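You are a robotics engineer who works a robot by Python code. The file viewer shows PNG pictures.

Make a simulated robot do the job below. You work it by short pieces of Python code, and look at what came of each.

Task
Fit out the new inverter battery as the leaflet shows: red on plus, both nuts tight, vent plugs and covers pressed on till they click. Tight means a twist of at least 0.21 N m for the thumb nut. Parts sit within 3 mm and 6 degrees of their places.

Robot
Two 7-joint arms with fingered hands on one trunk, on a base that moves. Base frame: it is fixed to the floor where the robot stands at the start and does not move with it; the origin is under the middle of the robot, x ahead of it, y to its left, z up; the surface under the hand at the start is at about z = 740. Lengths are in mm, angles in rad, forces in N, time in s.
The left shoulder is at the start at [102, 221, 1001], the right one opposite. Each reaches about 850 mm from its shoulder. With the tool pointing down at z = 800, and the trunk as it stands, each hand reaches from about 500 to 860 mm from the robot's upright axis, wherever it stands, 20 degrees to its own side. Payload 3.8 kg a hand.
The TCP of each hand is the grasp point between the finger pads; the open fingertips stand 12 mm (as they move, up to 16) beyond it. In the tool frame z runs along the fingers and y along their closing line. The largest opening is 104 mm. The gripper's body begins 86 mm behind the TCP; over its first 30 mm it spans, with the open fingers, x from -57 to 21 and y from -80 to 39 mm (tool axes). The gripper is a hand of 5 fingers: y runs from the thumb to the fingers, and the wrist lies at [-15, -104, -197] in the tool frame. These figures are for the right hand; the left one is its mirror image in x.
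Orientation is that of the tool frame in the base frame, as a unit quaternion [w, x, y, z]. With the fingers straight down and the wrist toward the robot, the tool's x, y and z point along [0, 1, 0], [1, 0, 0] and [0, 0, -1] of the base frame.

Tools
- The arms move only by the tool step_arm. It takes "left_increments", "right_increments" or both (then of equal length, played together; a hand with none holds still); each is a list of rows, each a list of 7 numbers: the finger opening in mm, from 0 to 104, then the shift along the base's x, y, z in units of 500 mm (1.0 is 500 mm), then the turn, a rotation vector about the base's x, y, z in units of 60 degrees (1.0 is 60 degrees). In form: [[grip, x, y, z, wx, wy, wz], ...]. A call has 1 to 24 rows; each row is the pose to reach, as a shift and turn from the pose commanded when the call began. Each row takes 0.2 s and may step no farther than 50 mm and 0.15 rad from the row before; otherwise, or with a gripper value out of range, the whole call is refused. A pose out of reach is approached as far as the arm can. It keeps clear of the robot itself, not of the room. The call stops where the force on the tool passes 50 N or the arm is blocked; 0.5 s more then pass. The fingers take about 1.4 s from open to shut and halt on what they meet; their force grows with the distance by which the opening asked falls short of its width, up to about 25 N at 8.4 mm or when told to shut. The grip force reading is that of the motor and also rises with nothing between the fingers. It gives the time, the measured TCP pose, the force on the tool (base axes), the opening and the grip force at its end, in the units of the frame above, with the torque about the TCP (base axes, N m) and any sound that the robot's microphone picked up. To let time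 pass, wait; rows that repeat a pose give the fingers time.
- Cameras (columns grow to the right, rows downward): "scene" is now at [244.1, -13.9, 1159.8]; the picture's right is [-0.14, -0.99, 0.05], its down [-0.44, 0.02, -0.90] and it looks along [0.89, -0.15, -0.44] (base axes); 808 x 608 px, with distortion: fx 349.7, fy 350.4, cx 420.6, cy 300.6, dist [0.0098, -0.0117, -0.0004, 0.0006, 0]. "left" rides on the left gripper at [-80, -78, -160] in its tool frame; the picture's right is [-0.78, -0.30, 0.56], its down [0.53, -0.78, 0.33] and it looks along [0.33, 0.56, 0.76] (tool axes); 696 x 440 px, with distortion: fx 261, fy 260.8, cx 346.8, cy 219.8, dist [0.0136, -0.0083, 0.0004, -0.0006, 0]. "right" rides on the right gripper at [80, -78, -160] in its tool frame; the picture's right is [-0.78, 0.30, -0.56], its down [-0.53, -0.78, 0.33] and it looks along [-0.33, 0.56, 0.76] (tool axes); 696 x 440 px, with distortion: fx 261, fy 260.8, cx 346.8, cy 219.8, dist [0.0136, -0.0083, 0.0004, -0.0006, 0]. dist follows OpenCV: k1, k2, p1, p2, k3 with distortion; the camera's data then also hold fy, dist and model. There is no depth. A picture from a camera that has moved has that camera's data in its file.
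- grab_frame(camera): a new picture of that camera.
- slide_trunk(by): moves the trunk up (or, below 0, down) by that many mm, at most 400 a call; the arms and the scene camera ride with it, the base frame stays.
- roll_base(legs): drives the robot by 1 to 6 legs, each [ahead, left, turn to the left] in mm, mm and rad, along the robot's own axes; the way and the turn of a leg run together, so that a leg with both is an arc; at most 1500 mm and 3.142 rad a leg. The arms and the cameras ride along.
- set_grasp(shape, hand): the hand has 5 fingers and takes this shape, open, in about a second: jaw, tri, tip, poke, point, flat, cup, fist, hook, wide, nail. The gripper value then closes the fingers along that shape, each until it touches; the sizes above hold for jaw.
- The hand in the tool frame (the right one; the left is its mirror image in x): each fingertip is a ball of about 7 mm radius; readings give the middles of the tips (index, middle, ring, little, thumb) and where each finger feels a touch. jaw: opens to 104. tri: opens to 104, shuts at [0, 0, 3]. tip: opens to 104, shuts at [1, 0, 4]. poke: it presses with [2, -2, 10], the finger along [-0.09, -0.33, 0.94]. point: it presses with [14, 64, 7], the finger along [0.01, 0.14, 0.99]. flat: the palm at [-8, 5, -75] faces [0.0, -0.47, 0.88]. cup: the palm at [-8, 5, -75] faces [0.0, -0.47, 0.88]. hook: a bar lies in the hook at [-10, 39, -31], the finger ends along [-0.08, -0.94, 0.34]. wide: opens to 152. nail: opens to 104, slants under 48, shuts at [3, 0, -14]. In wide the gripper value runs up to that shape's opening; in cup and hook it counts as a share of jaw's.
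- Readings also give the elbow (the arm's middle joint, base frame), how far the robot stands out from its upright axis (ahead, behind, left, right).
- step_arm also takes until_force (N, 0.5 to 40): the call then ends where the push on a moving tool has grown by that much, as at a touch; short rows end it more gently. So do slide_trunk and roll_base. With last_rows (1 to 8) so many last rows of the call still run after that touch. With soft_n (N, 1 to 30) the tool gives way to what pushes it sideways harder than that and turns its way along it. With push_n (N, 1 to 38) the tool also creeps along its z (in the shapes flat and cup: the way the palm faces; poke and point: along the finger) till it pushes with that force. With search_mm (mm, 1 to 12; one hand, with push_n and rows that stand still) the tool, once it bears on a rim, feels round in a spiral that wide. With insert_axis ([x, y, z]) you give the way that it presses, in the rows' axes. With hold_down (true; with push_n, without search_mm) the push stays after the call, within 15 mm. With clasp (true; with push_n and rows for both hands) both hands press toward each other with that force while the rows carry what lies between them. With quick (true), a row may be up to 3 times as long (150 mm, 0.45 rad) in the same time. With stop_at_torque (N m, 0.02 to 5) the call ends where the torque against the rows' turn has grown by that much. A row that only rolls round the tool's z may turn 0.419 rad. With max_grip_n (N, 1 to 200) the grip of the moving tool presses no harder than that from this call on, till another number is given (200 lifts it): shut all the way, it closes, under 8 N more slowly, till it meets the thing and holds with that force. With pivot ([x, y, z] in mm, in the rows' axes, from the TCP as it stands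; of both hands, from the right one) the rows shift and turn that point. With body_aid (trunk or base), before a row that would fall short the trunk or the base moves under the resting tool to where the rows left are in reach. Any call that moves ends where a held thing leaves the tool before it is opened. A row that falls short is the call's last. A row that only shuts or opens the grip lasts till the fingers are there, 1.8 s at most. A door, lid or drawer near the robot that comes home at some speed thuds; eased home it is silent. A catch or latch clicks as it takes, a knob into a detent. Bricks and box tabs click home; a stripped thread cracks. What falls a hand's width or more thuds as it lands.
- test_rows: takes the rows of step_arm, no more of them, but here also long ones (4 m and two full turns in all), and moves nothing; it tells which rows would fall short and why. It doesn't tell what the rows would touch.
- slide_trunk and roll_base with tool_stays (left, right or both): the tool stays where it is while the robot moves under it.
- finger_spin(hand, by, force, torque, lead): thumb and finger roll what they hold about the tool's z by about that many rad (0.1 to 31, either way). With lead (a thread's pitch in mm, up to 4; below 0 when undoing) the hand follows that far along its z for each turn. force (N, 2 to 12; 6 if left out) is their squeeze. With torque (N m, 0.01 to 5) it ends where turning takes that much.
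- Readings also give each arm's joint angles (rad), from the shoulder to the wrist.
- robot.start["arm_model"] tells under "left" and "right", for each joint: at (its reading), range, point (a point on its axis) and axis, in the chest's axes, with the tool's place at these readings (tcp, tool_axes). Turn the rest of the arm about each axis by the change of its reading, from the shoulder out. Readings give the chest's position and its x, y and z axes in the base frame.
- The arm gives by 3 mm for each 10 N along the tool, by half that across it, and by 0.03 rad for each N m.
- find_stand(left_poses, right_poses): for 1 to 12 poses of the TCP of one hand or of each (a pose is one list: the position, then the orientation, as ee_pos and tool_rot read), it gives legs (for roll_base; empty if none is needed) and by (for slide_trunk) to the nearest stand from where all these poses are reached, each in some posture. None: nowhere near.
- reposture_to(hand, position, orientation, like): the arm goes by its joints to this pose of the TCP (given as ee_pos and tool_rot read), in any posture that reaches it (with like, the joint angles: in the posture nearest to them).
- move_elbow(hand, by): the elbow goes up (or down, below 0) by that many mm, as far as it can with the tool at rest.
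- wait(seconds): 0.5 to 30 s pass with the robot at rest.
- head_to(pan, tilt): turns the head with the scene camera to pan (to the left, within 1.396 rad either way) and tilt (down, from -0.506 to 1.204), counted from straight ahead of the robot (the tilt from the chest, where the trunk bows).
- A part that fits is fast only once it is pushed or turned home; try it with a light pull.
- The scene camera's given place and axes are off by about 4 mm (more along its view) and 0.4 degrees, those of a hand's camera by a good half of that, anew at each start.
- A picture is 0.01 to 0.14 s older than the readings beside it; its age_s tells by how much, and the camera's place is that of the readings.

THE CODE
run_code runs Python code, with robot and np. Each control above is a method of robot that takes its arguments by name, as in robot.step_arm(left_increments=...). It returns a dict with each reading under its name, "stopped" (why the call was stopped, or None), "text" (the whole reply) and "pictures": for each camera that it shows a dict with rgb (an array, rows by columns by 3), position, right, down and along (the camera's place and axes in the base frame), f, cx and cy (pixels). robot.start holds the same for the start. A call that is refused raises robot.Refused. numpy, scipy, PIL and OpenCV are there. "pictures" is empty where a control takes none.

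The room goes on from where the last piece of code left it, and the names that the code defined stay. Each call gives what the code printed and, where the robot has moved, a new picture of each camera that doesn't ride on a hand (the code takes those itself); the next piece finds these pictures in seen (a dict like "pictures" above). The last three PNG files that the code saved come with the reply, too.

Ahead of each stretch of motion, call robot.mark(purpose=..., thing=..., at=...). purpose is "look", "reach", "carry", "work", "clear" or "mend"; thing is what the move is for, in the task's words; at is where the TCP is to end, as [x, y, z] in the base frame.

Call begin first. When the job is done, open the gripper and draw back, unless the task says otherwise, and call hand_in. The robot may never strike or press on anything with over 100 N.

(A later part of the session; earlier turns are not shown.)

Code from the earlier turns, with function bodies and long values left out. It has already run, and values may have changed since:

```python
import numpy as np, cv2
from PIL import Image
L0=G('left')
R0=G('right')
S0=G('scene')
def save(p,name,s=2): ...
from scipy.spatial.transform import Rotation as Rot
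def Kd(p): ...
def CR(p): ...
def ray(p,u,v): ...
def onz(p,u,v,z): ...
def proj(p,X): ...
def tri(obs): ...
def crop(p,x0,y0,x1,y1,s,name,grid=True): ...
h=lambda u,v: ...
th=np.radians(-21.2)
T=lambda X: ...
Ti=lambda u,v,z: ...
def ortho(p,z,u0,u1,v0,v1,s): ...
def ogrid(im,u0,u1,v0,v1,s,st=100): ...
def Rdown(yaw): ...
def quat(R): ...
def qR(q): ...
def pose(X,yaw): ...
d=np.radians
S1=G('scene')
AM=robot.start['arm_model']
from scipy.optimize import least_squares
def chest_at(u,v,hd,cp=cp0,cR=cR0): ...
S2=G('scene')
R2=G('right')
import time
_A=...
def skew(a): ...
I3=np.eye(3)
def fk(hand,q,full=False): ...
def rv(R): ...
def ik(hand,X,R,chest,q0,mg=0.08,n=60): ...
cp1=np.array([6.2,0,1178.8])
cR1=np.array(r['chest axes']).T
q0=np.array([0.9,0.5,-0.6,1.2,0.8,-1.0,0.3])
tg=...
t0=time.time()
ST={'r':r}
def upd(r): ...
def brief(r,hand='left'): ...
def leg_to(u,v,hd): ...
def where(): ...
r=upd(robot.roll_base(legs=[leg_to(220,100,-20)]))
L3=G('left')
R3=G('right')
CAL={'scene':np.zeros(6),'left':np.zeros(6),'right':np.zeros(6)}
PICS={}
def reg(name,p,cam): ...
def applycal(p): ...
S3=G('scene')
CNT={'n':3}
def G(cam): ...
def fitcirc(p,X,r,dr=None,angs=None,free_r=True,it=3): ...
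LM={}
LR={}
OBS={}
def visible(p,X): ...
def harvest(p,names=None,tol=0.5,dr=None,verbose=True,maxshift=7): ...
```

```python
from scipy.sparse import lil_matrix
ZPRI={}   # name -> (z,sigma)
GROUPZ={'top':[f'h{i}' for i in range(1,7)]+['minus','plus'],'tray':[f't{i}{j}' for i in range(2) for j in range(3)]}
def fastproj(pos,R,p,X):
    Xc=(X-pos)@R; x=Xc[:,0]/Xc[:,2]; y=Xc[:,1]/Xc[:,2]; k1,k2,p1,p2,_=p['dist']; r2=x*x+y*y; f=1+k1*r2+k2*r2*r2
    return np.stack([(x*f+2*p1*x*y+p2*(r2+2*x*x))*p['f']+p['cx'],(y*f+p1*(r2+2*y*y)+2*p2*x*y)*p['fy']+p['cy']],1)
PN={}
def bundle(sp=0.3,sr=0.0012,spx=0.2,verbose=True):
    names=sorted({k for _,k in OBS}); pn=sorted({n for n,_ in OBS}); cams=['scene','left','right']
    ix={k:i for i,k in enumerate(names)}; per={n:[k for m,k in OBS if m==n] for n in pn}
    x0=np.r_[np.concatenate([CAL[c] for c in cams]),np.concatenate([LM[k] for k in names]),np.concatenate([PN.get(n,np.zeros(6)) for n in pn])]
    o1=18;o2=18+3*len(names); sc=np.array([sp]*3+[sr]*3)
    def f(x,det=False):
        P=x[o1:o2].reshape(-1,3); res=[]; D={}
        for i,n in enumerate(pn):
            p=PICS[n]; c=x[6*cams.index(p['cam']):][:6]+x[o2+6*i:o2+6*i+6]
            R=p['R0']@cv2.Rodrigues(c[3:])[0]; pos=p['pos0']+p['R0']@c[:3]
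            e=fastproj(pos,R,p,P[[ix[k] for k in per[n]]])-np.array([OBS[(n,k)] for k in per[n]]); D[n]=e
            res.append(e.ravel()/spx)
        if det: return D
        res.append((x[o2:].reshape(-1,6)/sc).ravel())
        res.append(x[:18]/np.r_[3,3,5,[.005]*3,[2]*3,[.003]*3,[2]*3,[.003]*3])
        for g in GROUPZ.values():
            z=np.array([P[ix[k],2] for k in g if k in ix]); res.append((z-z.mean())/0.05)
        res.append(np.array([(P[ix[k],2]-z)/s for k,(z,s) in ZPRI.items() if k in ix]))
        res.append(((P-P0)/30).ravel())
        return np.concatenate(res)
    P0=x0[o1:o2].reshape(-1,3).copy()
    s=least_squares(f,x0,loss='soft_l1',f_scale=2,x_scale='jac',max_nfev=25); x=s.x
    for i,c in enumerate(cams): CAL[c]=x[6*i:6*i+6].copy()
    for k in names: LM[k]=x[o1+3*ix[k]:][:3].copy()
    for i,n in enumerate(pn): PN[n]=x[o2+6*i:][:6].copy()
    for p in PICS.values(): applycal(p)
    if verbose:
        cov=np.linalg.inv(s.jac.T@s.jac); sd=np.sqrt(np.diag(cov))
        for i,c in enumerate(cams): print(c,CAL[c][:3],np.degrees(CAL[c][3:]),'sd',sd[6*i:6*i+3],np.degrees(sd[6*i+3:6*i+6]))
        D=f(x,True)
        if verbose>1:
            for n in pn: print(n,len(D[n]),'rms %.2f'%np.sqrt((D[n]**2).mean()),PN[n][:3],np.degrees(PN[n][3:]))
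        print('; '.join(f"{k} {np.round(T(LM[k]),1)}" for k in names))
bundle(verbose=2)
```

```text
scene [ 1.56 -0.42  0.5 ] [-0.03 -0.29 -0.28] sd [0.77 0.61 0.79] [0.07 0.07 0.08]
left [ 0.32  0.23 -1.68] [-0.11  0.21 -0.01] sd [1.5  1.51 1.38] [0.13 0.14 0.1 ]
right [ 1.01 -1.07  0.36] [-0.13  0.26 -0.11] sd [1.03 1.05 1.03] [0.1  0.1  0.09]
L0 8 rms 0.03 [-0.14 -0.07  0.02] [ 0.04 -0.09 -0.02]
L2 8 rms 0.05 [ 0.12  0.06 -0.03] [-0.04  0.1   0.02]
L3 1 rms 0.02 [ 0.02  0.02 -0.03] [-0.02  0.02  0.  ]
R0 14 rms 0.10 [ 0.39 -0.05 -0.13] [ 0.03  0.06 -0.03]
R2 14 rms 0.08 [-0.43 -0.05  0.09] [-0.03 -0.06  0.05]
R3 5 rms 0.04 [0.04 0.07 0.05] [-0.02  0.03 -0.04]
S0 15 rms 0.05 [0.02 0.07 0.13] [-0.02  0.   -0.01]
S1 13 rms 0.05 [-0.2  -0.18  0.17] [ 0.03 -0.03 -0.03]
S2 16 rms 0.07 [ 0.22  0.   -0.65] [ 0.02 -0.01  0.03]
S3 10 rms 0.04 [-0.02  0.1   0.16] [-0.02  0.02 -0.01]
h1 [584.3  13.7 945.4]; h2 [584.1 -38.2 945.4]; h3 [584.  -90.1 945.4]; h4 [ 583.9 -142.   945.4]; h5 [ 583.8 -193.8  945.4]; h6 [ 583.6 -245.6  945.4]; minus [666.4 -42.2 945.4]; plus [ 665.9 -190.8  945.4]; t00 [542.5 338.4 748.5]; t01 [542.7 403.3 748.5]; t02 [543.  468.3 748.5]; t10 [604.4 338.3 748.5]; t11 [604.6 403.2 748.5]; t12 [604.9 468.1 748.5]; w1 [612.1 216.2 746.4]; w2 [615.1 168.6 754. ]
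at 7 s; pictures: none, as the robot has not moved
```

```python
from scipy.spatial.transform import Slerp
from scipy.ndimage import gaussian_filter1d
def cur(hand):
    r=ST['r']; return np.array(r[hand+'_ee_pos'],float),qR(r[hand+'_tool_rot'])
def RY(yaw): return Rdown(th+d(yaw))
def plan(hand,wps,vmax=44,wmax=0.13,rnd=25,nmin=2,start=None):
    X0,R0_=start or cur(hand); Xs=[X0]+[np.array(w[0],float) for w in wps]; Rs=[R0_]
    for w in wps: Rs.append(Rs[-1] if w[1] is None else w[1])
    c=[max(np.linalg.norm(Xs[i+1]-Xs[i])/vmax,np.linalg.norm(rv(Rs[i+1]@Rs[i].T))/wmax,1e-3) for i in range(len(wps))]
    s=np.r_[0,np.cumsum(c)]; N=600; ss=np.linspace(0,s[-1],N)
    P=np.stack([np.interp(ss,s,np.array(Xs)[:,k]) for k in range(3)],1)
    W=(Slerp(s,Rot.from_matrix(Rs))(ss)*Rot.from_matrix(R0_).inv()).as_rotvec()
    if len(wps)>1 and rnd>0:
        sg=min(rnd/vmax/s[-1]*N,N/8); pad=int(4*sg)+1
        def sm(A):
            B=np.r_[2*A[0]-A[pad:0:-1],A,2*A[-1]-A[-2:-pad-2:-1]]; return gaussian_filter1d(B,sg,axis=0)[pad:-pad]
        P=sm(P);W=sm(W)
    n=max(nmin,int(np.ceil(s[-1]+ (1.5 if s[-1]>1.5 else .5))))
    w=np.ones(n)
    if n>=4: w[0]=.45; w[-1]=.3; w[-2]=.75
    elif n>=2: w[-1]=.6
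    t=np.cumsum(w)/w.sum()*(N-1)
    f=lambda A: np.stack([np.interp(t,np.arange(N),A[:,k]) for k in range(3)],1)
    return f(P)-X0,f(W)
GR={'left':104.,'right':104.}
def mkrows(hand,dP,dW,grip):
    g=GR[hand] if grip is None else grip
    return [[float(g)]+list(map(float,a/500))+list(map(float,b/np.radians(60))) for a,b in zip(dP,dW)]
def test(hand,wps,**k):
    dP,dW=plan(hand,wps,**k); rows=mkrows(hand,dP,dW,None)
    if len(rows)>24: rows=[rows[int(i)] for i in np.linspace(0,len(rows)-1,24)]
    t=robot.test_rows(**{hand+'_increments':rows}); print('test',len(dP),t['text']); return t
def move(hand,wps,grip=None,pk={},quiet=False,**kw):
    dP,dW=plan(hand,wps,**pk); X0,R0_=cur(hand)
    if grip is not None: GR[hand]=grip
    nc=int(np.ceil(len(dP)/24)); per=int(np.ceil(len(dP)/nc)); bp=np.zeros(3); bw=Rot.identity()
    for i in range(nc):
        a=dP[i*per:(i+1)*per]; b=dW[i*per:(i+1)*per]
        rows=mkrows(hand,a-bp,(Rot.from_rotvec(b)*bw.inv()).as_rotvec(),None)
        r=upd(robot.step_arm(**{hand+'_increments':rows},**kw)); bp=a[-1]; bw=Rot.from_rotvec(b[-1])
        if r['stopped']: break
    if not quiet: brief(r,hand)
    return r
def rows(hand,steps,grip=None,quiet=False,**kw):
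    # steps: shifts in table axes (mm) from the commanded pose
    if grip is not None: GR[hand]=grip
    dP=np.array([Ti(*s) for s in steps]); r=upd(robot.step_arm(**{hand+'_increments':mkrows(hand,dP,0*dP,None)},**kw))
    if not quiet: brief(r,hand)
    return r
def mark(purpose,thing,X): robot.mark(purpose=purpose,thing=thing,at=[float(round(a,1)) for a in X])
def drawcirc(im,p,x0,y0,s,X,r,col=(0,255,0)):
    A=np.linspace(0,2*np.pi,36,endpoint=False); uv=proj(p,X+r*np.stack([np.cos(A),np.sin(A),0*A],1))
    for a in (uv-[x0,y0]+.5)*s: cv2.circle(im,(int(round(a[0]-.5)),int(round(a[1]-.5))),1,col,-1)
def tile(p,X,half=30,circs=(),size=480,label=''):
    c=proj(p,X); dist=np.dot(X-p['position'],p['along']); hp=max(8,half*p['f']/dist); s=size/(2*hp)
    x0,y0=c-hp+.5
    M=np.array([[s,0,-(x0-.5)*s-.5],[0,s,-(y0-.5)*s-.5]]); im=cv2.warpAffine(p['rgb'],M,(size,size),flags=cv2.INTER_CUBIC)
    for cc in circs: drawcirc(im,p,x0,y0,s,*cc)
    st=10 if hp>18 else 5
    if hp>60: st=20
    for x in range(int(x0//st+1)*st,int(x0+2*hp),st):
        Xp=int((x-x0+.5)*s); cv2.line(im,(Xp,0),(Xp,6),(255,0,255),1); cv2.putText(im,str(x),(Xp-12,17),0,.35,(255,0,255),1)
    for y in range(int(y0//st+1)*st,int(y0+2*hp),st):
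        Y=int((y-y0+.5)*s); cv2.line(im,(0,Y),(6,Y),(255,0,255),1); cv2.putText(im,str(y),(8,Y+4),0,.35,(255,0,255),1)
    cv2.putText(im,p['name']+' '+label,(size//2-40,size-8),0,.5,(255,255,0),1)
    return im
def sheet(tiles,name,cols=3):
    while len(tiles)%cols and len(tiles)>cols: tiles.append(0*tiles[0])
    Image.fromarray(np.vstack([np.hstack(tiles[i:i+cols]) for i in range(0,len(tiles),cols)])).save(name)
Z=lambda z: np.array([0,0,z*1.])
PM=Ti(666.5,3.5,945.4); PP=Ti(665.8,-236.5,945.4)
pc=lambda P:[(P,9),(P+Z(14),9),(P+Z(38),4,(255,0,0))]
BR=Ti(737,583,741)
sheet([tile(p,PM+Z(15),30,pc(PM)) for p in (S0,S3,L3)]+[tile(p,PP+Z(15),30,pc(PP)) for p in (S0,S3,R3)],'a.png')
sheet([tile(p,BR,35,[(BR,21),(BR+Z(8),21),(BR+Z(8),10)]) for p in (S0,S1,S2,L0,R0,R2)],'b.png')
test('left',[(Ti(740,500,1000),RY(-15)),(Ti(737,583,830),RY(-15)),(Ti(737,583,751),None)])
```

```text
test 19 every row is in reach
left fingertips at the last pose, as now bent (base frame): [[941.0, 238.0, 750.0], [951.0, 252.0, 749.0], [962.0, 265.0, 753.0], [969.0, 279.0, 772.0], [850.0, 312.0, 751.0]]
at 7 s; pictures: scene, a.png, b.png
```

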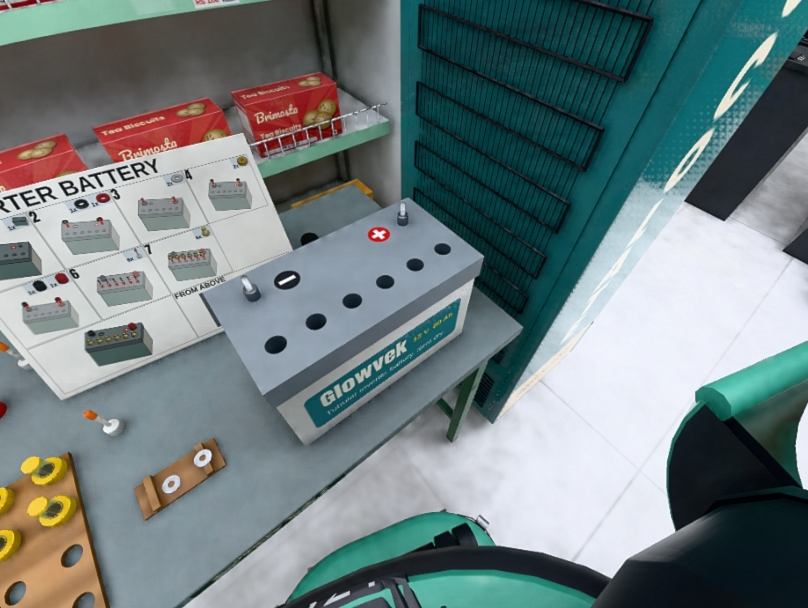

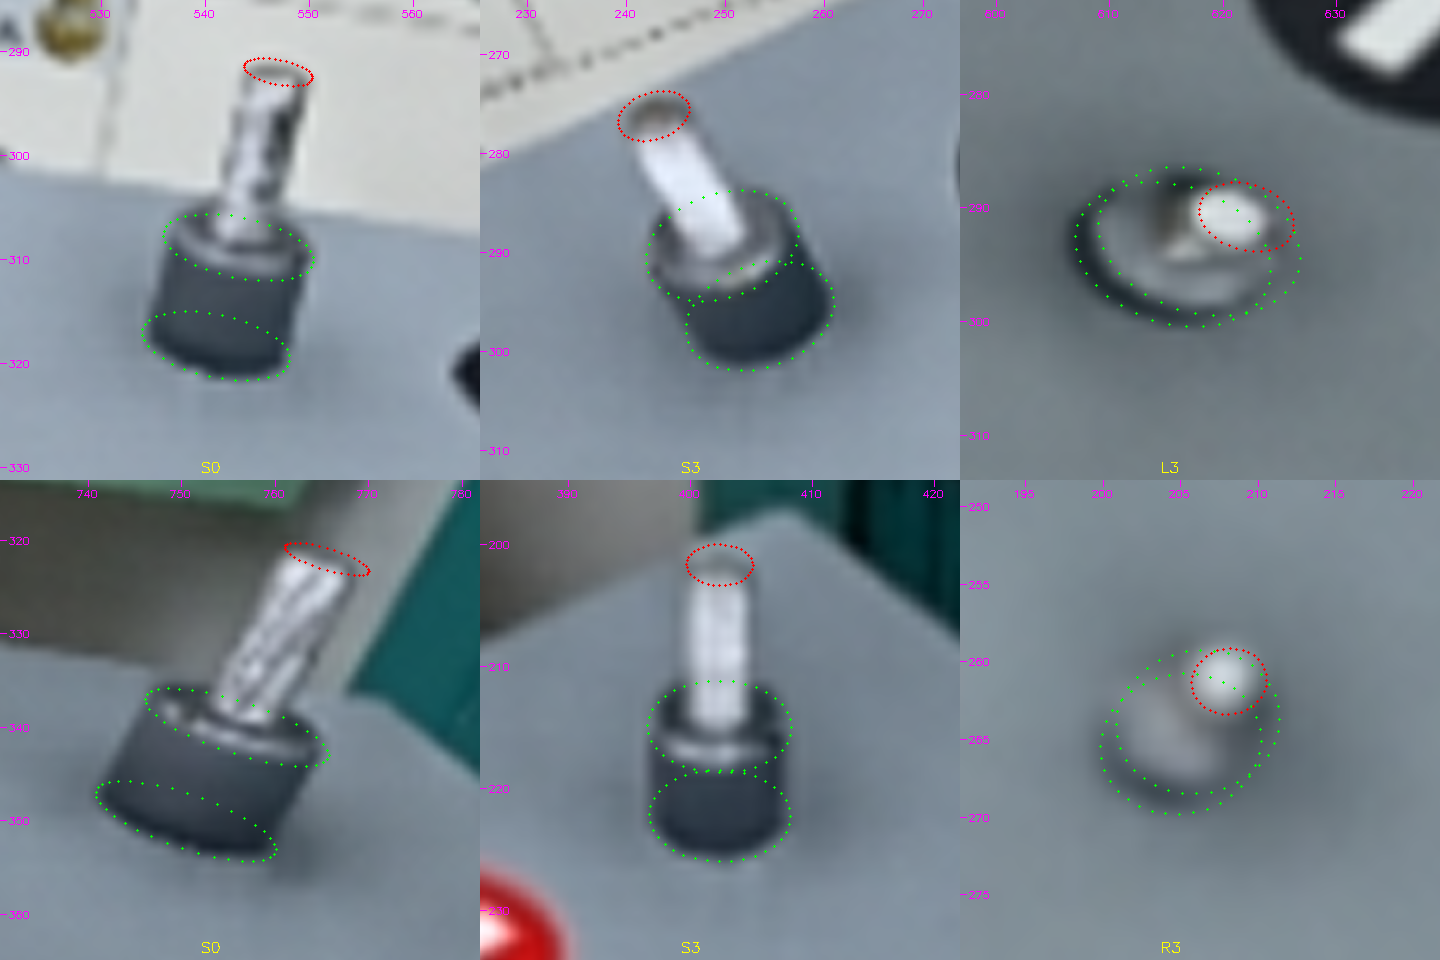

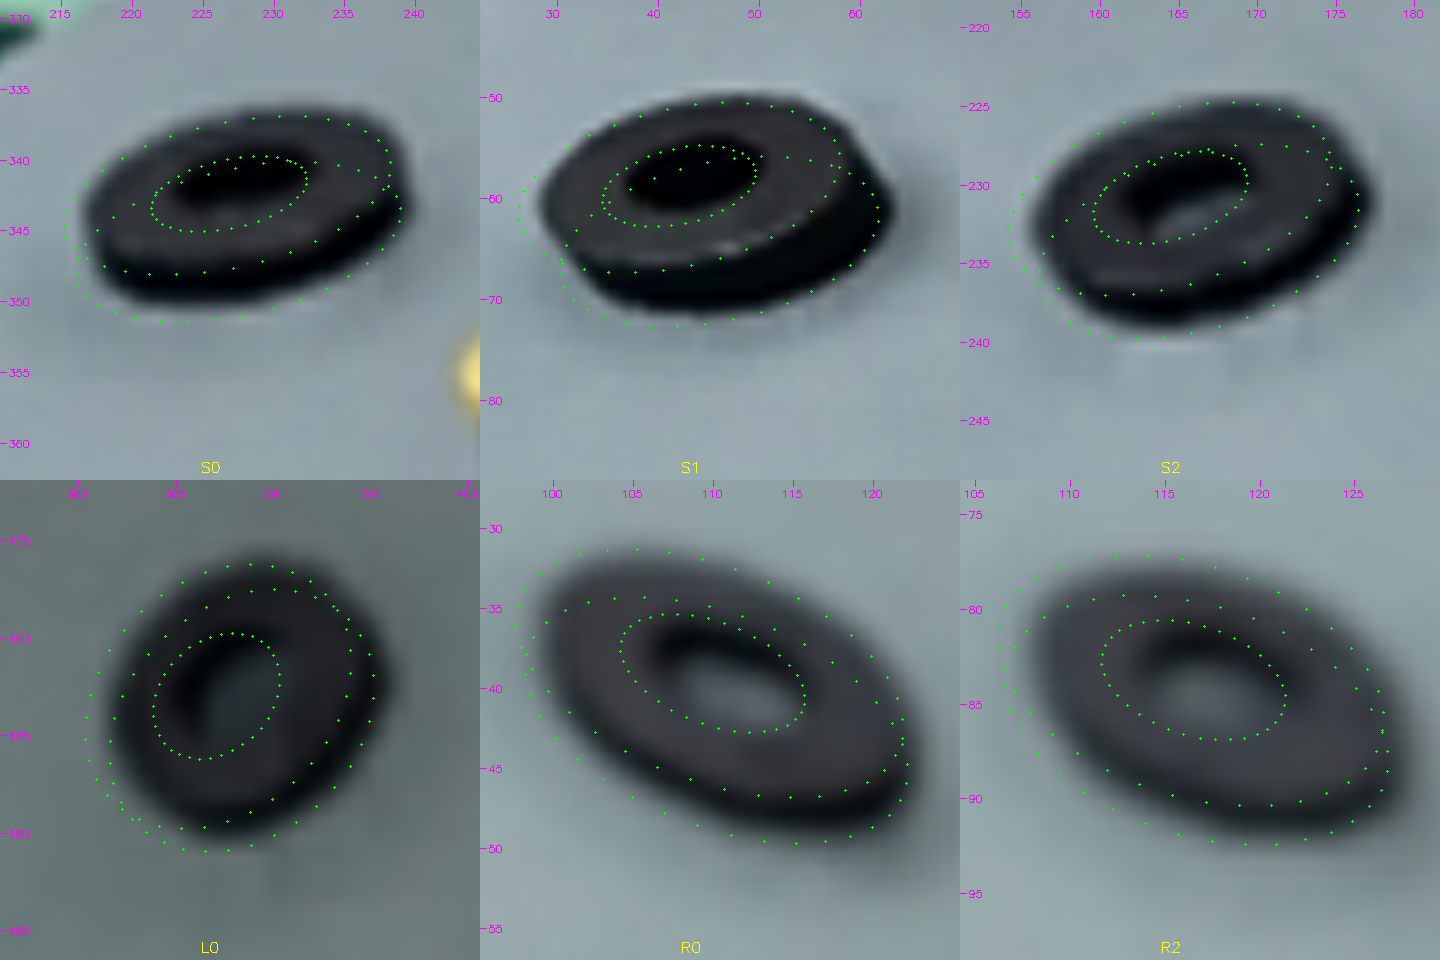

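```python
BR=Ti(738.5,581.5,741)
mark("reach","black ring",BR+Z(10))
upd(robot.head_to(pan=0.42,tilt=0.72))
r=upd(robot.set_grasp(shape='tip',hand='left')); print(r['left_fingertips'],r['left_opening'])
r=move('left',[(Ti(745,520,980),RY(-15)),(BR+Z(60),RY(-15))],grip=62)
print(r['left_fingertips'])
Lp=G('left'); Sp=G('scene'); save(Lp,'l.png')
sheet([tile(p,BR,50,[(BR,21),(BR+Z(8),21),(BR+Z(8),10)],size=640) for p in (Lp,Sp)],'b.png')
```

```text
[[-1.1, 57.9, 3.2], [9.1, -3.3, -42.0], [24.6, -6.9, -49.8], [35.1, -8.9, -55.2], [0.4, -59.1, 2.2]] 103.2
t=13.3 left T=[738.43 582.77 801.1 ] yaw=-15.2 tilt=0.0 F=[0.4  0.91 0.8 ] M=[-0.02, -0.01, 0.03] open=60.3 gf=0.1 elbow=[ 364.52  590.8  1170.4 ] q=[1.541, 1.892, -1.998, 1.56, 2.058, -0.417, -0.627] stopped=None ["left joints allow a turn about the tool's z of: [1.745, 0.0]"]
[[-0.9, 37.4, 3.5], [9.3, -3.5, -46.5], [24.6, -7.2, -54.2], [36.2, -8.1, -62.1], [-0.1, -38.3, 3.2]]
at 13 s; pictures: scene, l.png, b.png
```

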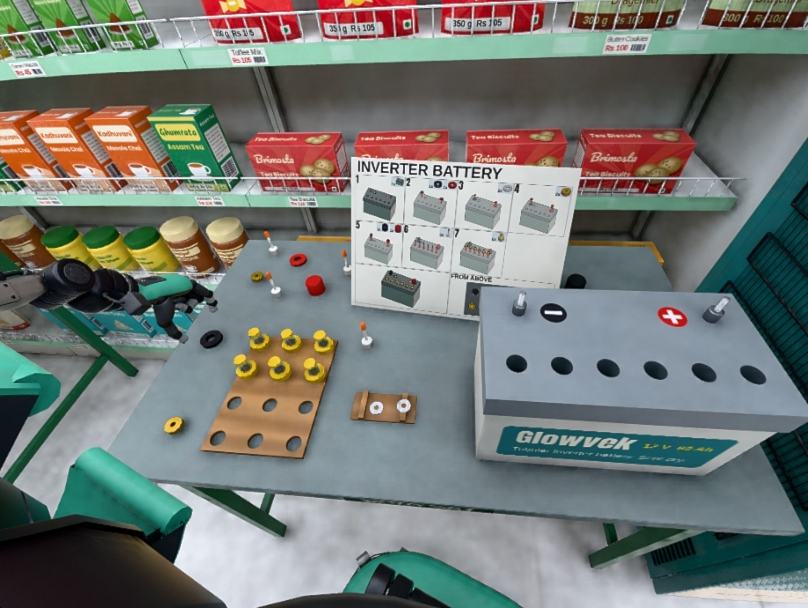

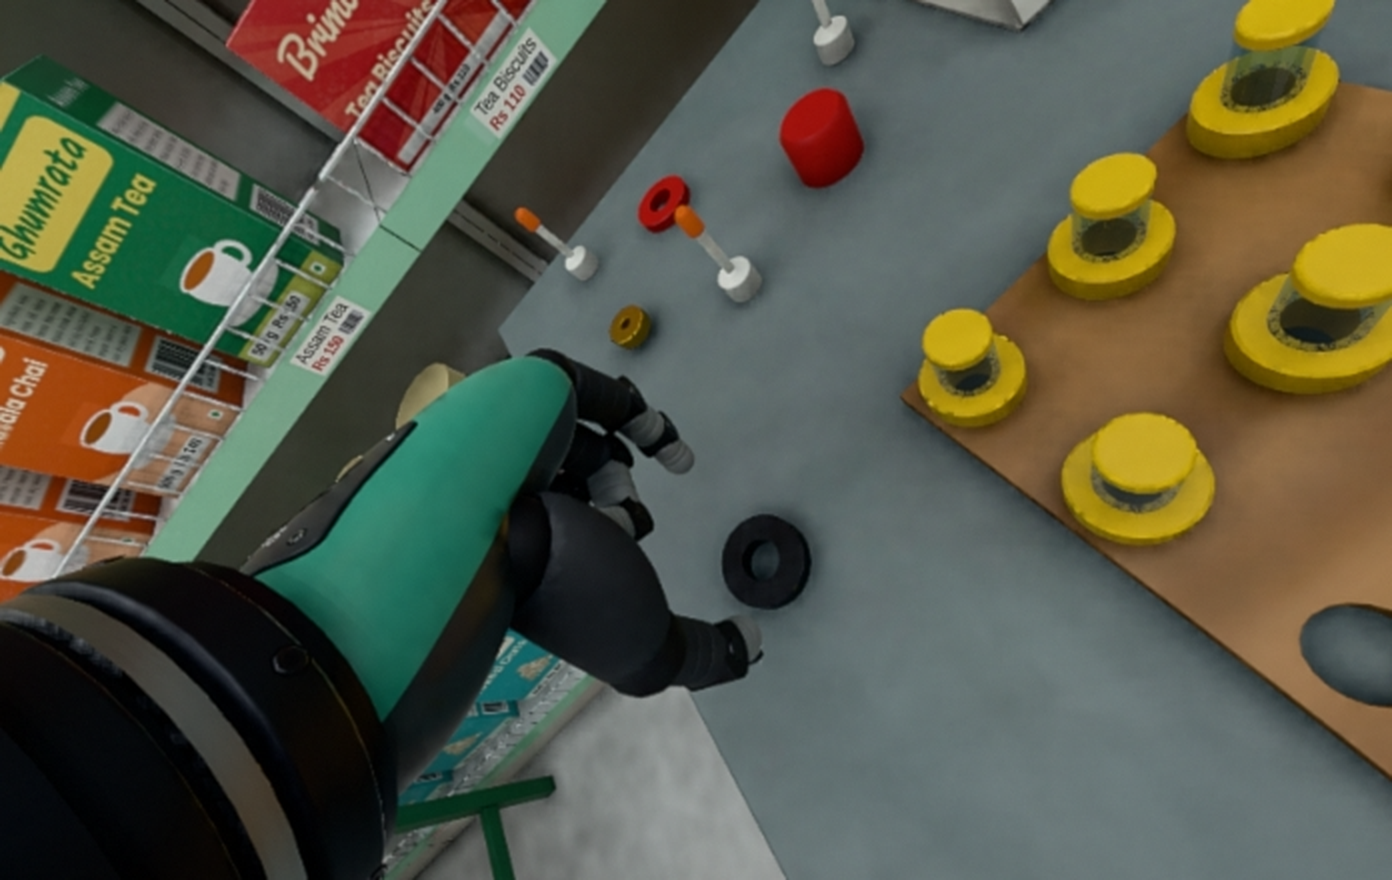

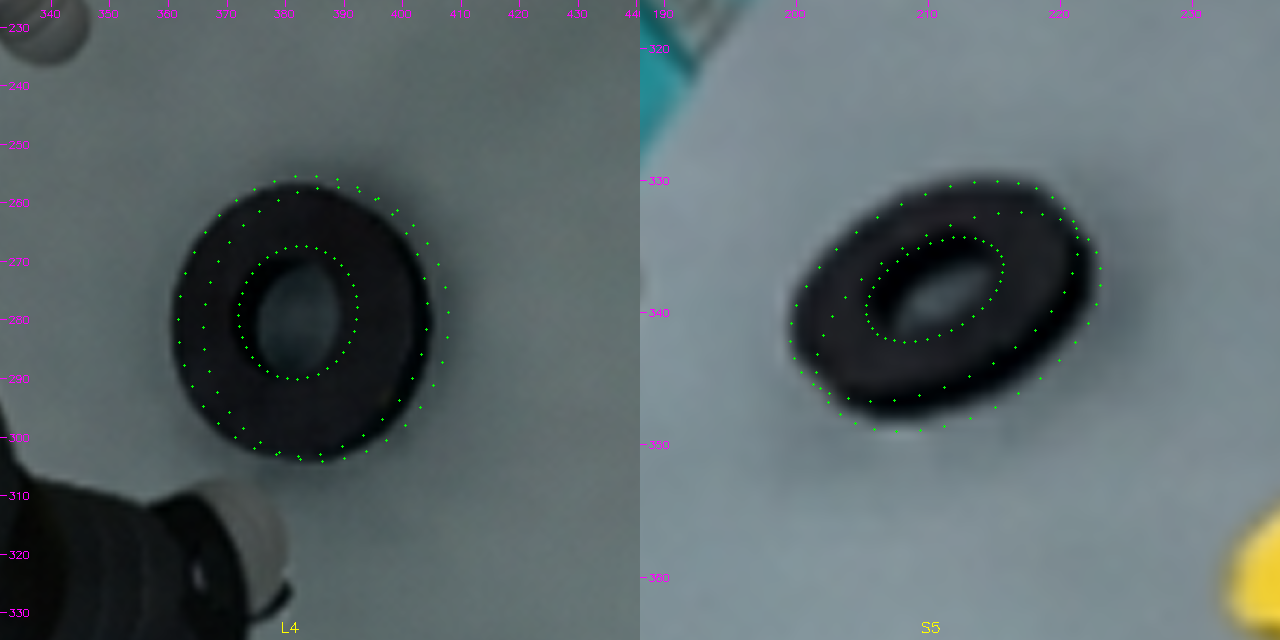

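```python
def edges_along(p,pts,nrm,w,sig=0.7):
    img=p['rgb'].astype('f4'); t=np.arange(-w,w+.01,.25); uv=pts[:,None]+nrm[:,None]*t[None,:,None]
    s=cv2.remap(img,uv[...,0].astype('f4'),uv[...,1].astype('f4'),cv2.INTER_CUBIC,borderMode=cv2.BORDER_REPLICATE)
    s=gaussian_filter1d(s,sig/.25*.6,axis=1,mode='nearest'); g=np.linalg.norm(np.gradient(s,axis=1),axis=2)*4
    j=g[:,1:-1].argmax(1)+1; ii=np.arange(len(pts)); wv=np.clip(g-.5*g[ii,j][:,None],0,None)*(abs(np.arange(len(t))[None]-j[:,None])<7)
    off=(wv*t).sum(1)/(wv.sum(1)+1e-9); ok=(j>1)&(j<len(t)-2)&(g[ii,j]>2.5)
    return pts+nrm*off[:,None],ok,g[ii,j]
AA=np.linspace(0,2*np.pi,64,endpoint=False); UC=np.stack([np.cos(AA),np.sin(AA),0*AA],1)
def cylpts(X,prof,Rm=None):
    P=np.vstack([UC*r_+[0,0,z] for z,r_ in prof]); return X+(P if Rm is None else P@Rm.T)
def pj(p,P): return fastproj(p['position'],CR(p),p,np.atleast_2d(P))
def fitsil(pics,model,x0,free=None,ws=(4,3,2,1.5),prior=None,keep=None,verbose=False):
    # model(x,p)-> list of 3D point sets; the convex outline of each is matched to edges
    x=np.array(x0,float); free=list(range(len(x))) if free is None else free
    for w in ws:
        C=[]
        for p in pics:
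            for m,P in enumerate(model(x,p)):
                uv=pj(p,P); hi=cv2.convexHull(uv.astype('f4'),returnPoints=False)[:,0]; cen=uv[hi].mean(0); ia=[];ib=[];tt=[]
                per=np.linalg.norm(uv[hi]-uv[np.roll(hi,-1)],axis=1); cs=np.r_[0,np.cumsum(per)]
                ss=np.linspace(0,cs[-1],max(24,min(100,int(cs[-1]/1.2))),endpoint=False); k=np.searchsorted(cs,ss,side='right')-1
                ia=hi[k]; ib=np.roll(hi,-1)[k]; tt=((ss-cs[k])/np.maximum(per[k],1e-9))[:,None]
                pts=uv[ia]*(1-tt)+uv[ib]*tt; tg=uv[ib]-uv[ia]; n=np.stack([tg[:,1],-tg[:,0]],1); n/=np.linalg.norm(n,axis=1,keepdims=True)+1e-12
                E,ok,g=edges_along(p,pts,n,w)
                if keep is not None: ok&=keep(p,m,pts,P[ia]*(1-tt)+P[ib]*tt)
                C.append((p,m,ia[ok],ib[ok],tt[ok],n[ok],E[ok]))
        def f(z,det=False):
            y=x.copy(); y[free]=z; out=[]; cache={}
            for p,m,ia,ib,tt,n,E in C:
                if id(p) not in cache: cache[id(p)]=model(y,p)
                uv=pj(p,cache[id(p)][m]); out.append((((uv[ia]*(1-tt)+uv[ib]*tt)-E)*n).sum(1))
            if det: return out
            if prior is not None: out.append((y-np.array(x0))/np.array(prior,float))
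            return np.concatenate(out)
        s=least_squares(f,x[free],loss='cauchy',f_scale=0.35); x[free]=s.x
    q=[(len(o),round(float(np.median(abs(o))),2) if len(o) else None) for o in f(s.x,True)]
    return x,q
def cyl(x,p): return [cylpts(Ti(x[0],x[1],x[2]),[(0,x[3]),(x[4],x[3])])]
for i,u in enumerate((667,729)):
    for j,v in enumerate((338.3,403.2,468.1)): LM[f'p{i}{j}']=Ti(u,v,793); LR[f'p{i}{j}']=12
print(Lp['name'],Sp['name'])
sheet([tile(p,LM[k]-Z(20),45,[(LM[k],12),(LM[k]-Z(44.5),19),(LM[k]-Z(34),19)]) for k in ('p02','p11') for p in (Lp,Sp,S1)],'a.png')
print(fitsil([Lp,Sp,S0,S1,L0],cyl,[738.5,581.5,742,21,8]))
```

```text
L4 S5
(array([739.63, 583.45, 740.49,  20.53,   8.05]), [(100, 0.16), (53, 0.18), (50, 0.28), (74, 0.51), (37, 0.71)])
at 13 s; pictures: a.png
```

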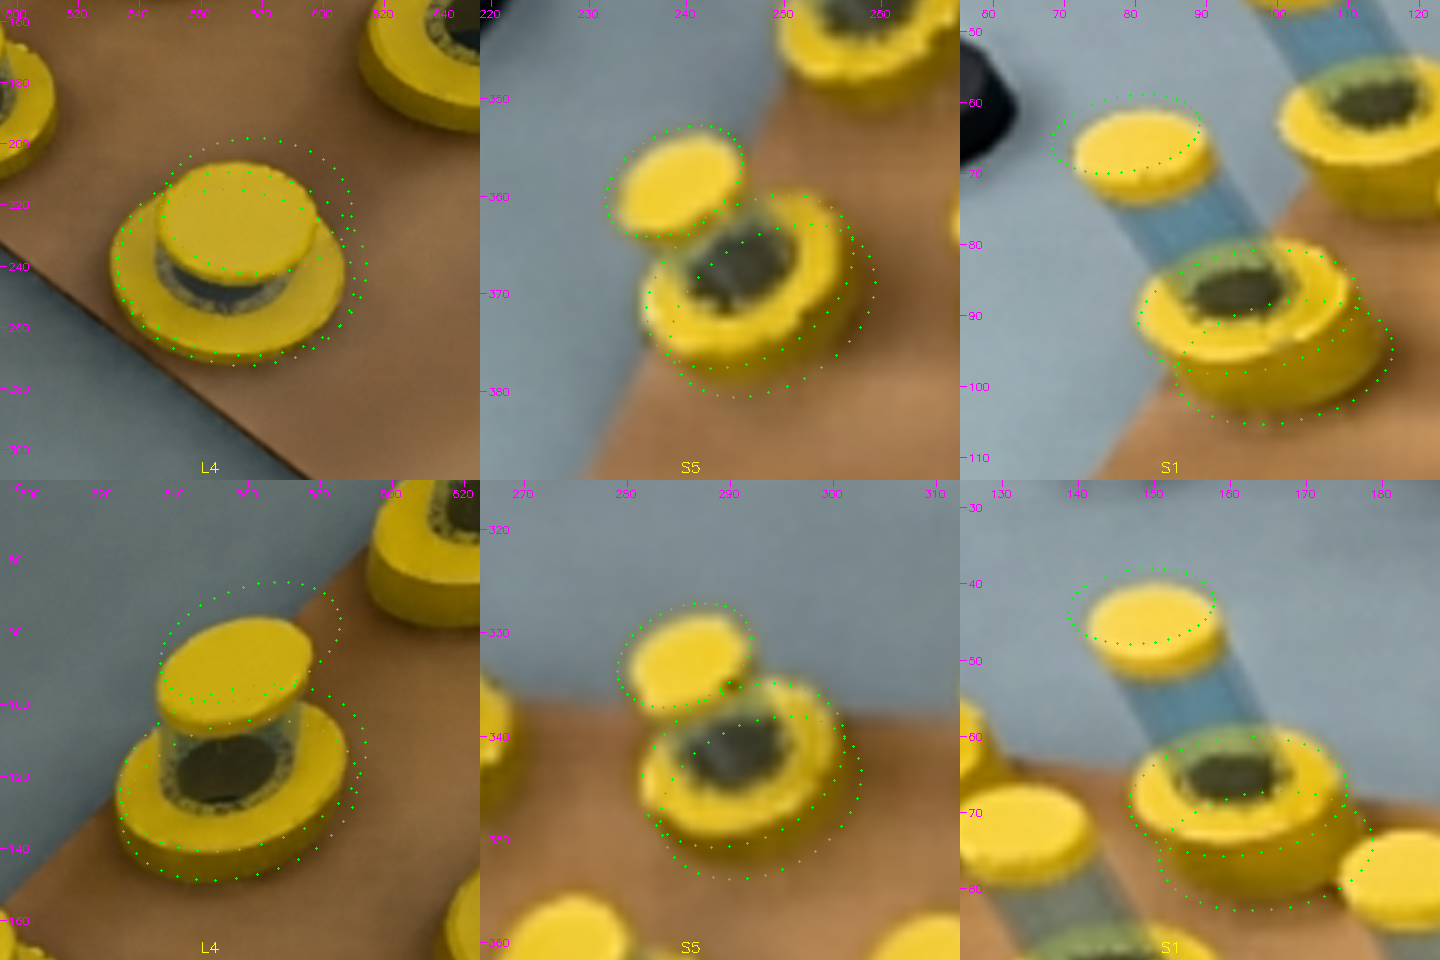

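```python
LC={}  # cylinder landmarks: name -> profile relative to the landmark point
for i,u in enumerate((667,729)):
    for j,v in enumerate((338.3,403.2,468.1)):
        k=f'p{i}{j}'; LM[k]=Ti(u,v,789.5); LR.pop(k,None); LC[k]=[(-3,11),(0,11)]
LM['bring']=Ti(739.6,583.4,748.5); LC['bring']=[(-8,20.5),(0,20.5)]
for k in ['t%d%d'%(i,j) for i in range(2) for j in range(3)]: LR[k]=12.5
for i in range(1,7): LR[f'h{i}']=12.1
LR['minus']=LR['plus']=16.4; LR['w1']=LR['w2']=11.7
def harvestc(p,names=None,tol=0.3,maxshift=5,verbose=True,ws=(4,3,2,1.5)):
    out=[]
    for k in names or LC:
        if not visible(p,LM[k]): continue
        uv=pj(p,cylpts(LM[k],LC[k])); H,W=p['rgb'].shape[:2]
        if uv.min()<5 or uv[:,0].max()>W-5 or uv[:,1].max()>H-5: continue
        t=T(LM[k])
        try: x,q=fitsil([p],lambda x,p:[cylpts(Ti(x[0],x[1],t[2]),LC[k])],t[:2],ws=ws)
        except Exception as e: continue
        if q[0][0]>18 and q[0][1]<tol and np.linalg.norm(x-t[:2])<maxshift:
            OBS[(p['name'],k)]=pj(p,Ti(*x,t[2]))[0]; out.append(f"{k}:{np.round(x-t[:2],1)} e{q[0][1]}")
        else: out.append(f"({k} {q[0][1]})")
    if verbose: print(p['name'],'; '.join(out))
for p in PICS.values():
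    harvestc(p,tol=.4,ws=(3,2,1.5))
for p in (Lp,Sp,L3,S3,R3): harvest(p,dr=4)
GROUPZ['plugs']=[f'p{i}{j}' for i in range(2) for j in range(3)]
bundle(verbose=2)
```

```text
S0 p00:[1.6 1. ] e0.17; (p01 0.55); p02:[2.4 2.2] e0.27; p10:[2.3 1.8] e0.25; p11:[2.7 1.7] e0.19; p12:[3.2 2.6] e0.26; bring:[1.3 0.4] e0.05
S1 p00:[0.7 0.2] e0.2; p01:[0.9 0.4] e0.25; p02:[0.9 0.4] e0.21; p10:[1. 0.] e0.17; p11:[0.9 0.2] e0.21; p12:[1.2 0.3] e0.26; bring:[ 0.6 -1. ] e0.15
S2 p00:[ 1.  -0.4] e0.23; (p01 0.4); p02:[2.2 1.6] e0.39; p10:[0.5 0.3] e0.2; p11:[ 1.3 -0.2] e0.33; p12:[1.3 0.2] e0.33; bring:[-0.5 -1.8] e0.06
S3 p00:[0.3 0.8] e0.23; (p10 0.59)
L0 p00:[-0.9 -0.5] e0.31; p01:[-0.7 -1.3] e0.3; p02:[-0.3 -0.9] e0.22; p10:[-0.8 -1. ] e0.16; p11:[-0.7 -1. ] e0.21; p12:[-0.9 -1. ] e0.2; bring:[-1.6 -3.2] e0.08
L2 p00:[1.1 1.6] e0.24; p01:[1.1 2.1] e0.25; p02:[1.4 1.1] e0.27; p10:[0.6 1.7] e0.18; p11:[1.  1.4] e0.14; p12:[1.3 1. ] e0.22; bring:[ 0.8 -0.2] e0.04
L3 p00:[1.9 0.4] e0.24; p10:[-0.8 -0. ] e0.31; p11:[ 0.8 -0.6] e0.3
R0 p00:[-1.   1.1] e0.13; p01:[-0.6  1.7] e0.13; p02:[-0.2  1.4] e0.2; p10:[-0.9  1.2] e0.19; p11:[-0.5  1.2] e0.11; p12:[-0.3  1.6] e0.17; bring:[-0.3 -0.2] e0.1
R2 p00:[ 0.3 -0.1] e0.13; p01:[ 0.5 -0.2] e0.17; p02:[1.1 0.3] e0.16; p10:[0.8 0.1] e0.19; p11:[0.8 0.7] e0.18; p12:[0.9 0.2] e0.13; bring:[ 0.5 -1.2] e0.11
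R3 
L4 (p02 0.51); p11:[1.7 0.7] e0.37; p12:[-0.2  2.7] e0.3; bring:[-0.1  0.2] e0.08
S5 p00:[0.6 0.2] e0.17; p01:[0.5 1.4] e0.32; p02:[0.9 1. ] e0.15; p10:[0.5 0.9] e0.23; p11:[0.9 0.5] e0.21; p12:[0.3 1.5] e0.18; bring:[ 0.7 -0. ] e0.05
L4 
S5 h1:[0.3 0. ] r12.2 e0.10; h2:[ 0.2 -0.1] r12.2 e0.08; h3:[ 0.2 -0.2] r12.2 e0.06; h4:[ 0.2 -0.3] r12.2 e0.08; h5:[ 0.2 -0.4] r12.2 e0.11; h6:[ 0.1 -0.5] r12.2 e0.07; minus:[ 0.2 -0.2] r16.8 e0.11; plus:[ 0.2 -0.3] r16.6 e0.14; t00:[-0.1  0.3] r12.5 e0.12; t01:[-0.   0.3] r12.5 e0.12; t02:[-0.1  0.2] r12.5 e0.12; t10:[0.2 0.2] r12.4 e0.16; t11:[0.2 0.3] r12.5 e0.16; t12:[0.  0.4] r12.4 e0.18; w1:[0.2 0.2] r11.5 e0.14; w2:[0.1 0.2] r11.8 e0.19
L3 minus:[0.6 1. ] r16.7 e0.08; w1:[0.7 0.1] r11.6 e0.11; w2:[0.4 0. ] r11.7 e0.12
S3 h1:[0.4 0. ] r12.2 e0.07; h2:[ 0.5 -0. ] r12.2 e0.09; h3:[0.4 0. ] r12.2 e0.10; h4:[ 0.6 -0.2] r12.2 e0.08; h5:[ 0.4 -0.3] r12.2 e0.16; h6:[ 0.5 -0.4] r12.2 e0.11; minus:[ 0.5 -0.1] r16.7 e0.10; plus:[ 0.5 -0.2] r16.5 e0.20; t10:[0.4 0.3] r12.5 e0.08; w1:[0.5 0.3] r11.5 e0.13; w2:[0.5 0.1] r11.8 e0.11
R3 h2:[0.4 0.6] r12.0 e0.12; h3:[0.4 0.6] r12.0 e0.16; h4:[0.4 0.5] r11.8 e0.19; h5:[0.4 0.6] r11.7 e0.25; h6:[0.2 0.5] r11.7 e0.24; minus:[0.2 0.8] r16.5 e0.19; plus:[0.2 0.8] r16.1 e0.27
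scene [ 1.4  -0.25  1.05] [-0.04 -0.32 -0.29] sd [0.63 0.58 0.7 ] [0.06 0.06 0.06]
left [ 2.42 -1.43 -3.19] [-0.23 -0.    0.1 ] sd [0.97 1.01 0.99] [0.07 0.09 0.08]
right [ 1.25 -1.65  1.24] [-0.18  0.17 -0.11] sd [0.86 0.82 0.91] [0.08 0.08 0.07]
L0 15 rms 0.08 [-0.19 -0.05  0.  ] [ 0.02 -0.12 -0.04]
L2 15 rms 0.10 [ 0.12  0.03 -0.07] [-0.02  0.11 -0.  ]
L3 6 rms 0.31 [ 0.03  0.   -0.05] [-0.04  0.01 -0.03]
L4 3 rms 0.62 [ 0.09 -0.02  0.05] [ 0.   -0.01  0.1 ]
R0 21 rms 0.11 [ 0.41 -0.05 -0.11] [ 0.03  0.05 -0.03]
R2 21 rms 0.11 [-0.4  -0.07  0.1 ] [-0.02 -0.05  0.05]
R3 7 rms 0.05 [0.02 0.09 0.04] [-0.04  0.03 -0.03]
S0 21 rms 0.10 [-0.   -0.03  0.01] [-0.04  0.01  0.01]
S1 20 rms 0.10 [-0.22 -0.13  0.13] [ 0.07 -0.03 -0.04]
S2 22 rms 0.14 [ 0.3  -0.02 -0.79] [ 0.02 -0.01  0.01]
S3 12 rms 0.09 [-0.07  0.11  0.08] [-0.04  0.01  0.  ]
S5 23 rms 0.08 [0.03 0.07 0.3 ] [-0.01  0.    0.  ]
bring [738.6 581.8 749.7]; h1 [584.5  14.1 945.1]; h2 [584.3 -37.8 945.1]; h3 [584.2 -89.7 945. ]; h4 [ 584.1 -141.5  945.1]; h5 [ 583.9 -193.3  945.1]; h6 [ 583.7 -245.1  945.1]; minus [666.4 -41.7 945.1]; p00 [666.4 338.5 790.7]; p01 [666.3 403.5 790.7]; p02 [666.8 468.3 790.7]; p10 [728.  338.6 790.7]; p11 [728.7 403.2 790.7]; p12 [728.2 468.3 790.7]; plus [ 666.  -190.3  945.1]; t00 [542.3 338.7 748.4]; t01 [542.5 403.6 748.4]; t02 [542.8 468.5 748.4]; t10 [604.3 338.7 748.4]; t11 [604.5 403.5 748.4]; t12 [604.7 468.5 748.4]; w1 [611.9 216.5 746.4]; w2 [614.9 169.  754.1]
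at 13 s; pictures: none, as the robot has not moved
```

```python
def tcp_for(hand,X,R,off=None):
    ft=np.array(ST['r'][hand+'_fingertips']); m=(ft[0]+ft[4])/2 if off is None else np.array(off); return X-R@np.array([m[0],m[1],0])
X=tcp_for('left',Ti(738.6,581.8,757),RY(-15))
r=move('left',[(X,RY(-15))])
r=rows('left',[(0,0,-1.5*i) for i in range(1,7)],until_force=2.0)
```

```text
t=14.2 left T=[738.9  579.63 757.5 ] yaw=-14.5 tilt=0.0 F=[ 0.19  0.07 -0.4 ] M=[0.0, 0.0, 0.01] open=60.3 gf=0.1 elbow=[ 384.26  583.87 1161.5 ] q=[1.632, 1.806, -2.206, 1.475, 2.238, -0.312, -0.782] stopped=None ["left joints allow a turn about the tool's z of: [0.524, 0.0]"]
t=15.9 left T=[740.2  580.14 751.9 ] yaw=-14.5 tilt=0.1 F=[-0.14  0.37  0.8 ] M=[-0.05, 0.01, -0.04] open=61.4 gf=0.1 elbow=[ 389.28  582.82 1155.6 ] q=[1.662, 1.792, -2.25, 1.459, 2.278, -0.3, -0.82] stopped=stopped in row 5 (left hand): the force on the tool changed by as much as was asked; the commanded pose now lies on the row's line, as far along as the tool got ["left joints allow a turn about the tool's z of: [0.524, 0.0]", "stopped in row 5 (left hand): the force on the tool changed by as much as was asked; the commanded pose now lies on the row's line, as far along as the tool got"]
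    left_touch [[-2.8, 41.1, 11.7], None, None, None, None]
at 16 s; pictures: scene
```

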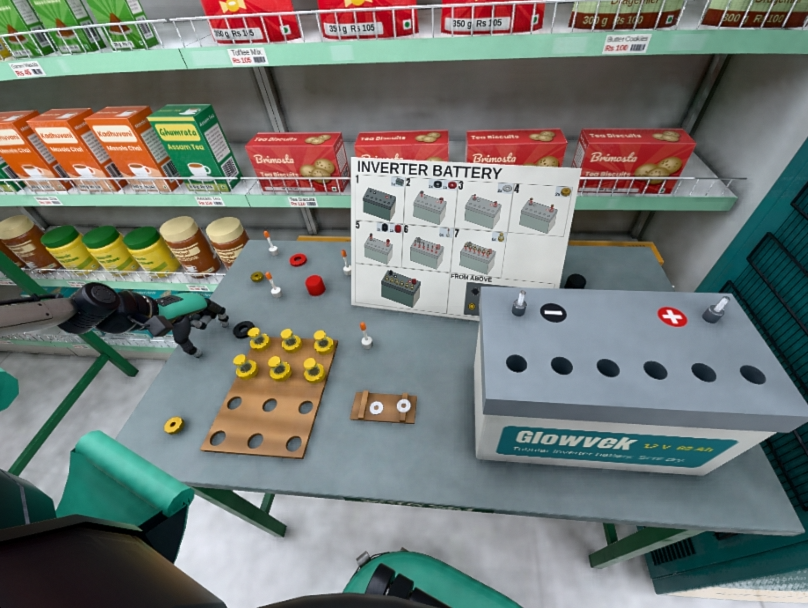

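```python
Lp=G('left'); Sp=G('scene'); save(Lp,'l.png'); crop(Sp,100,260,340,420,5,'a.png')
print(ST['r']['text'])
print(T(onz(Sp,242,329,745)))
```

```text
time_s: 15.9
left_ee_pos: [899.9, 273.2, 751.9]
left_tool_rot: [0.0, 0.89, 0.456, 0.001]
left_contact_force: [0.0, 0.4, 0.8]
left_wrist_torque: [-0.05, 0.01, -0.04]
left_opening: 61.4
left_grip_force: 0.1
left_shape: tip
left_fingertips: [[0.1, 38.4, 4.1], [9.3, -3.5, -46.5], [24.6, -7.2, -54.2], [36.2, -8.1, -62.1], [-0.1, -38.3, 3.2]]
left_touch: [[-2.8, 41.1, 11.7], -, -, -, -]
left_joint angles: [1.662, 1.792, -2.25, 1.459, 2.278, -0.3, -0.82]
left_elbow: [573.7, 402.6, 1155.6]
right_ee_pos: [442.9, -479.8, 1366.2]
right_tool_rot: [-0.001, 0.909, 0.418, -0.001]
right_contact_force: [-0.7, -0.1, 0.2]
right_wrist_torque: [0.03, 0.01, -0.02]
right_opening: 103.4
right_grip_force: 0.0
right_shape: jaw
right_fingertips: [[5.5, 58.5, 3.4], [-11.5, 59.5, 3.8], [-29.0, 59.0, -0.4], [-42.7, 56.4, -19.0], [0.5, -59.3, 1.8]]
right_joint angles: [2.231, 0.77, -1.091, 1.41, -1.714, 1.963, -2.548]
right_elbow: [152.7, -440.5, 1305.5]
left joints allow a turn about the tool's z of: [0.524, 0.0]
trunk travel left (down, up): [-250.0, 206.0]
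robot x, y, heading: [241.5, 17.9, -0.709]
stands out: [552.0, 354.0, 689.0, 482.0]
chest position: [243.3, 13.3, 1177.8]
chest axes: [[0.7537, -0.6476, -0.1124], [0.6517, 0.7585, 0.0001], [0.0852, -0.0734, 0.9937]]
head pan, tilt: [0.419, 0.723]
stopped in row 5 (left hand): the force on the tool changed by as much as was asked; the commanded pose now lies on the row's line, as far along as the tool got
[767.62 528.78 745.  ]
at 16 s; pictures: l.png, a.png
```

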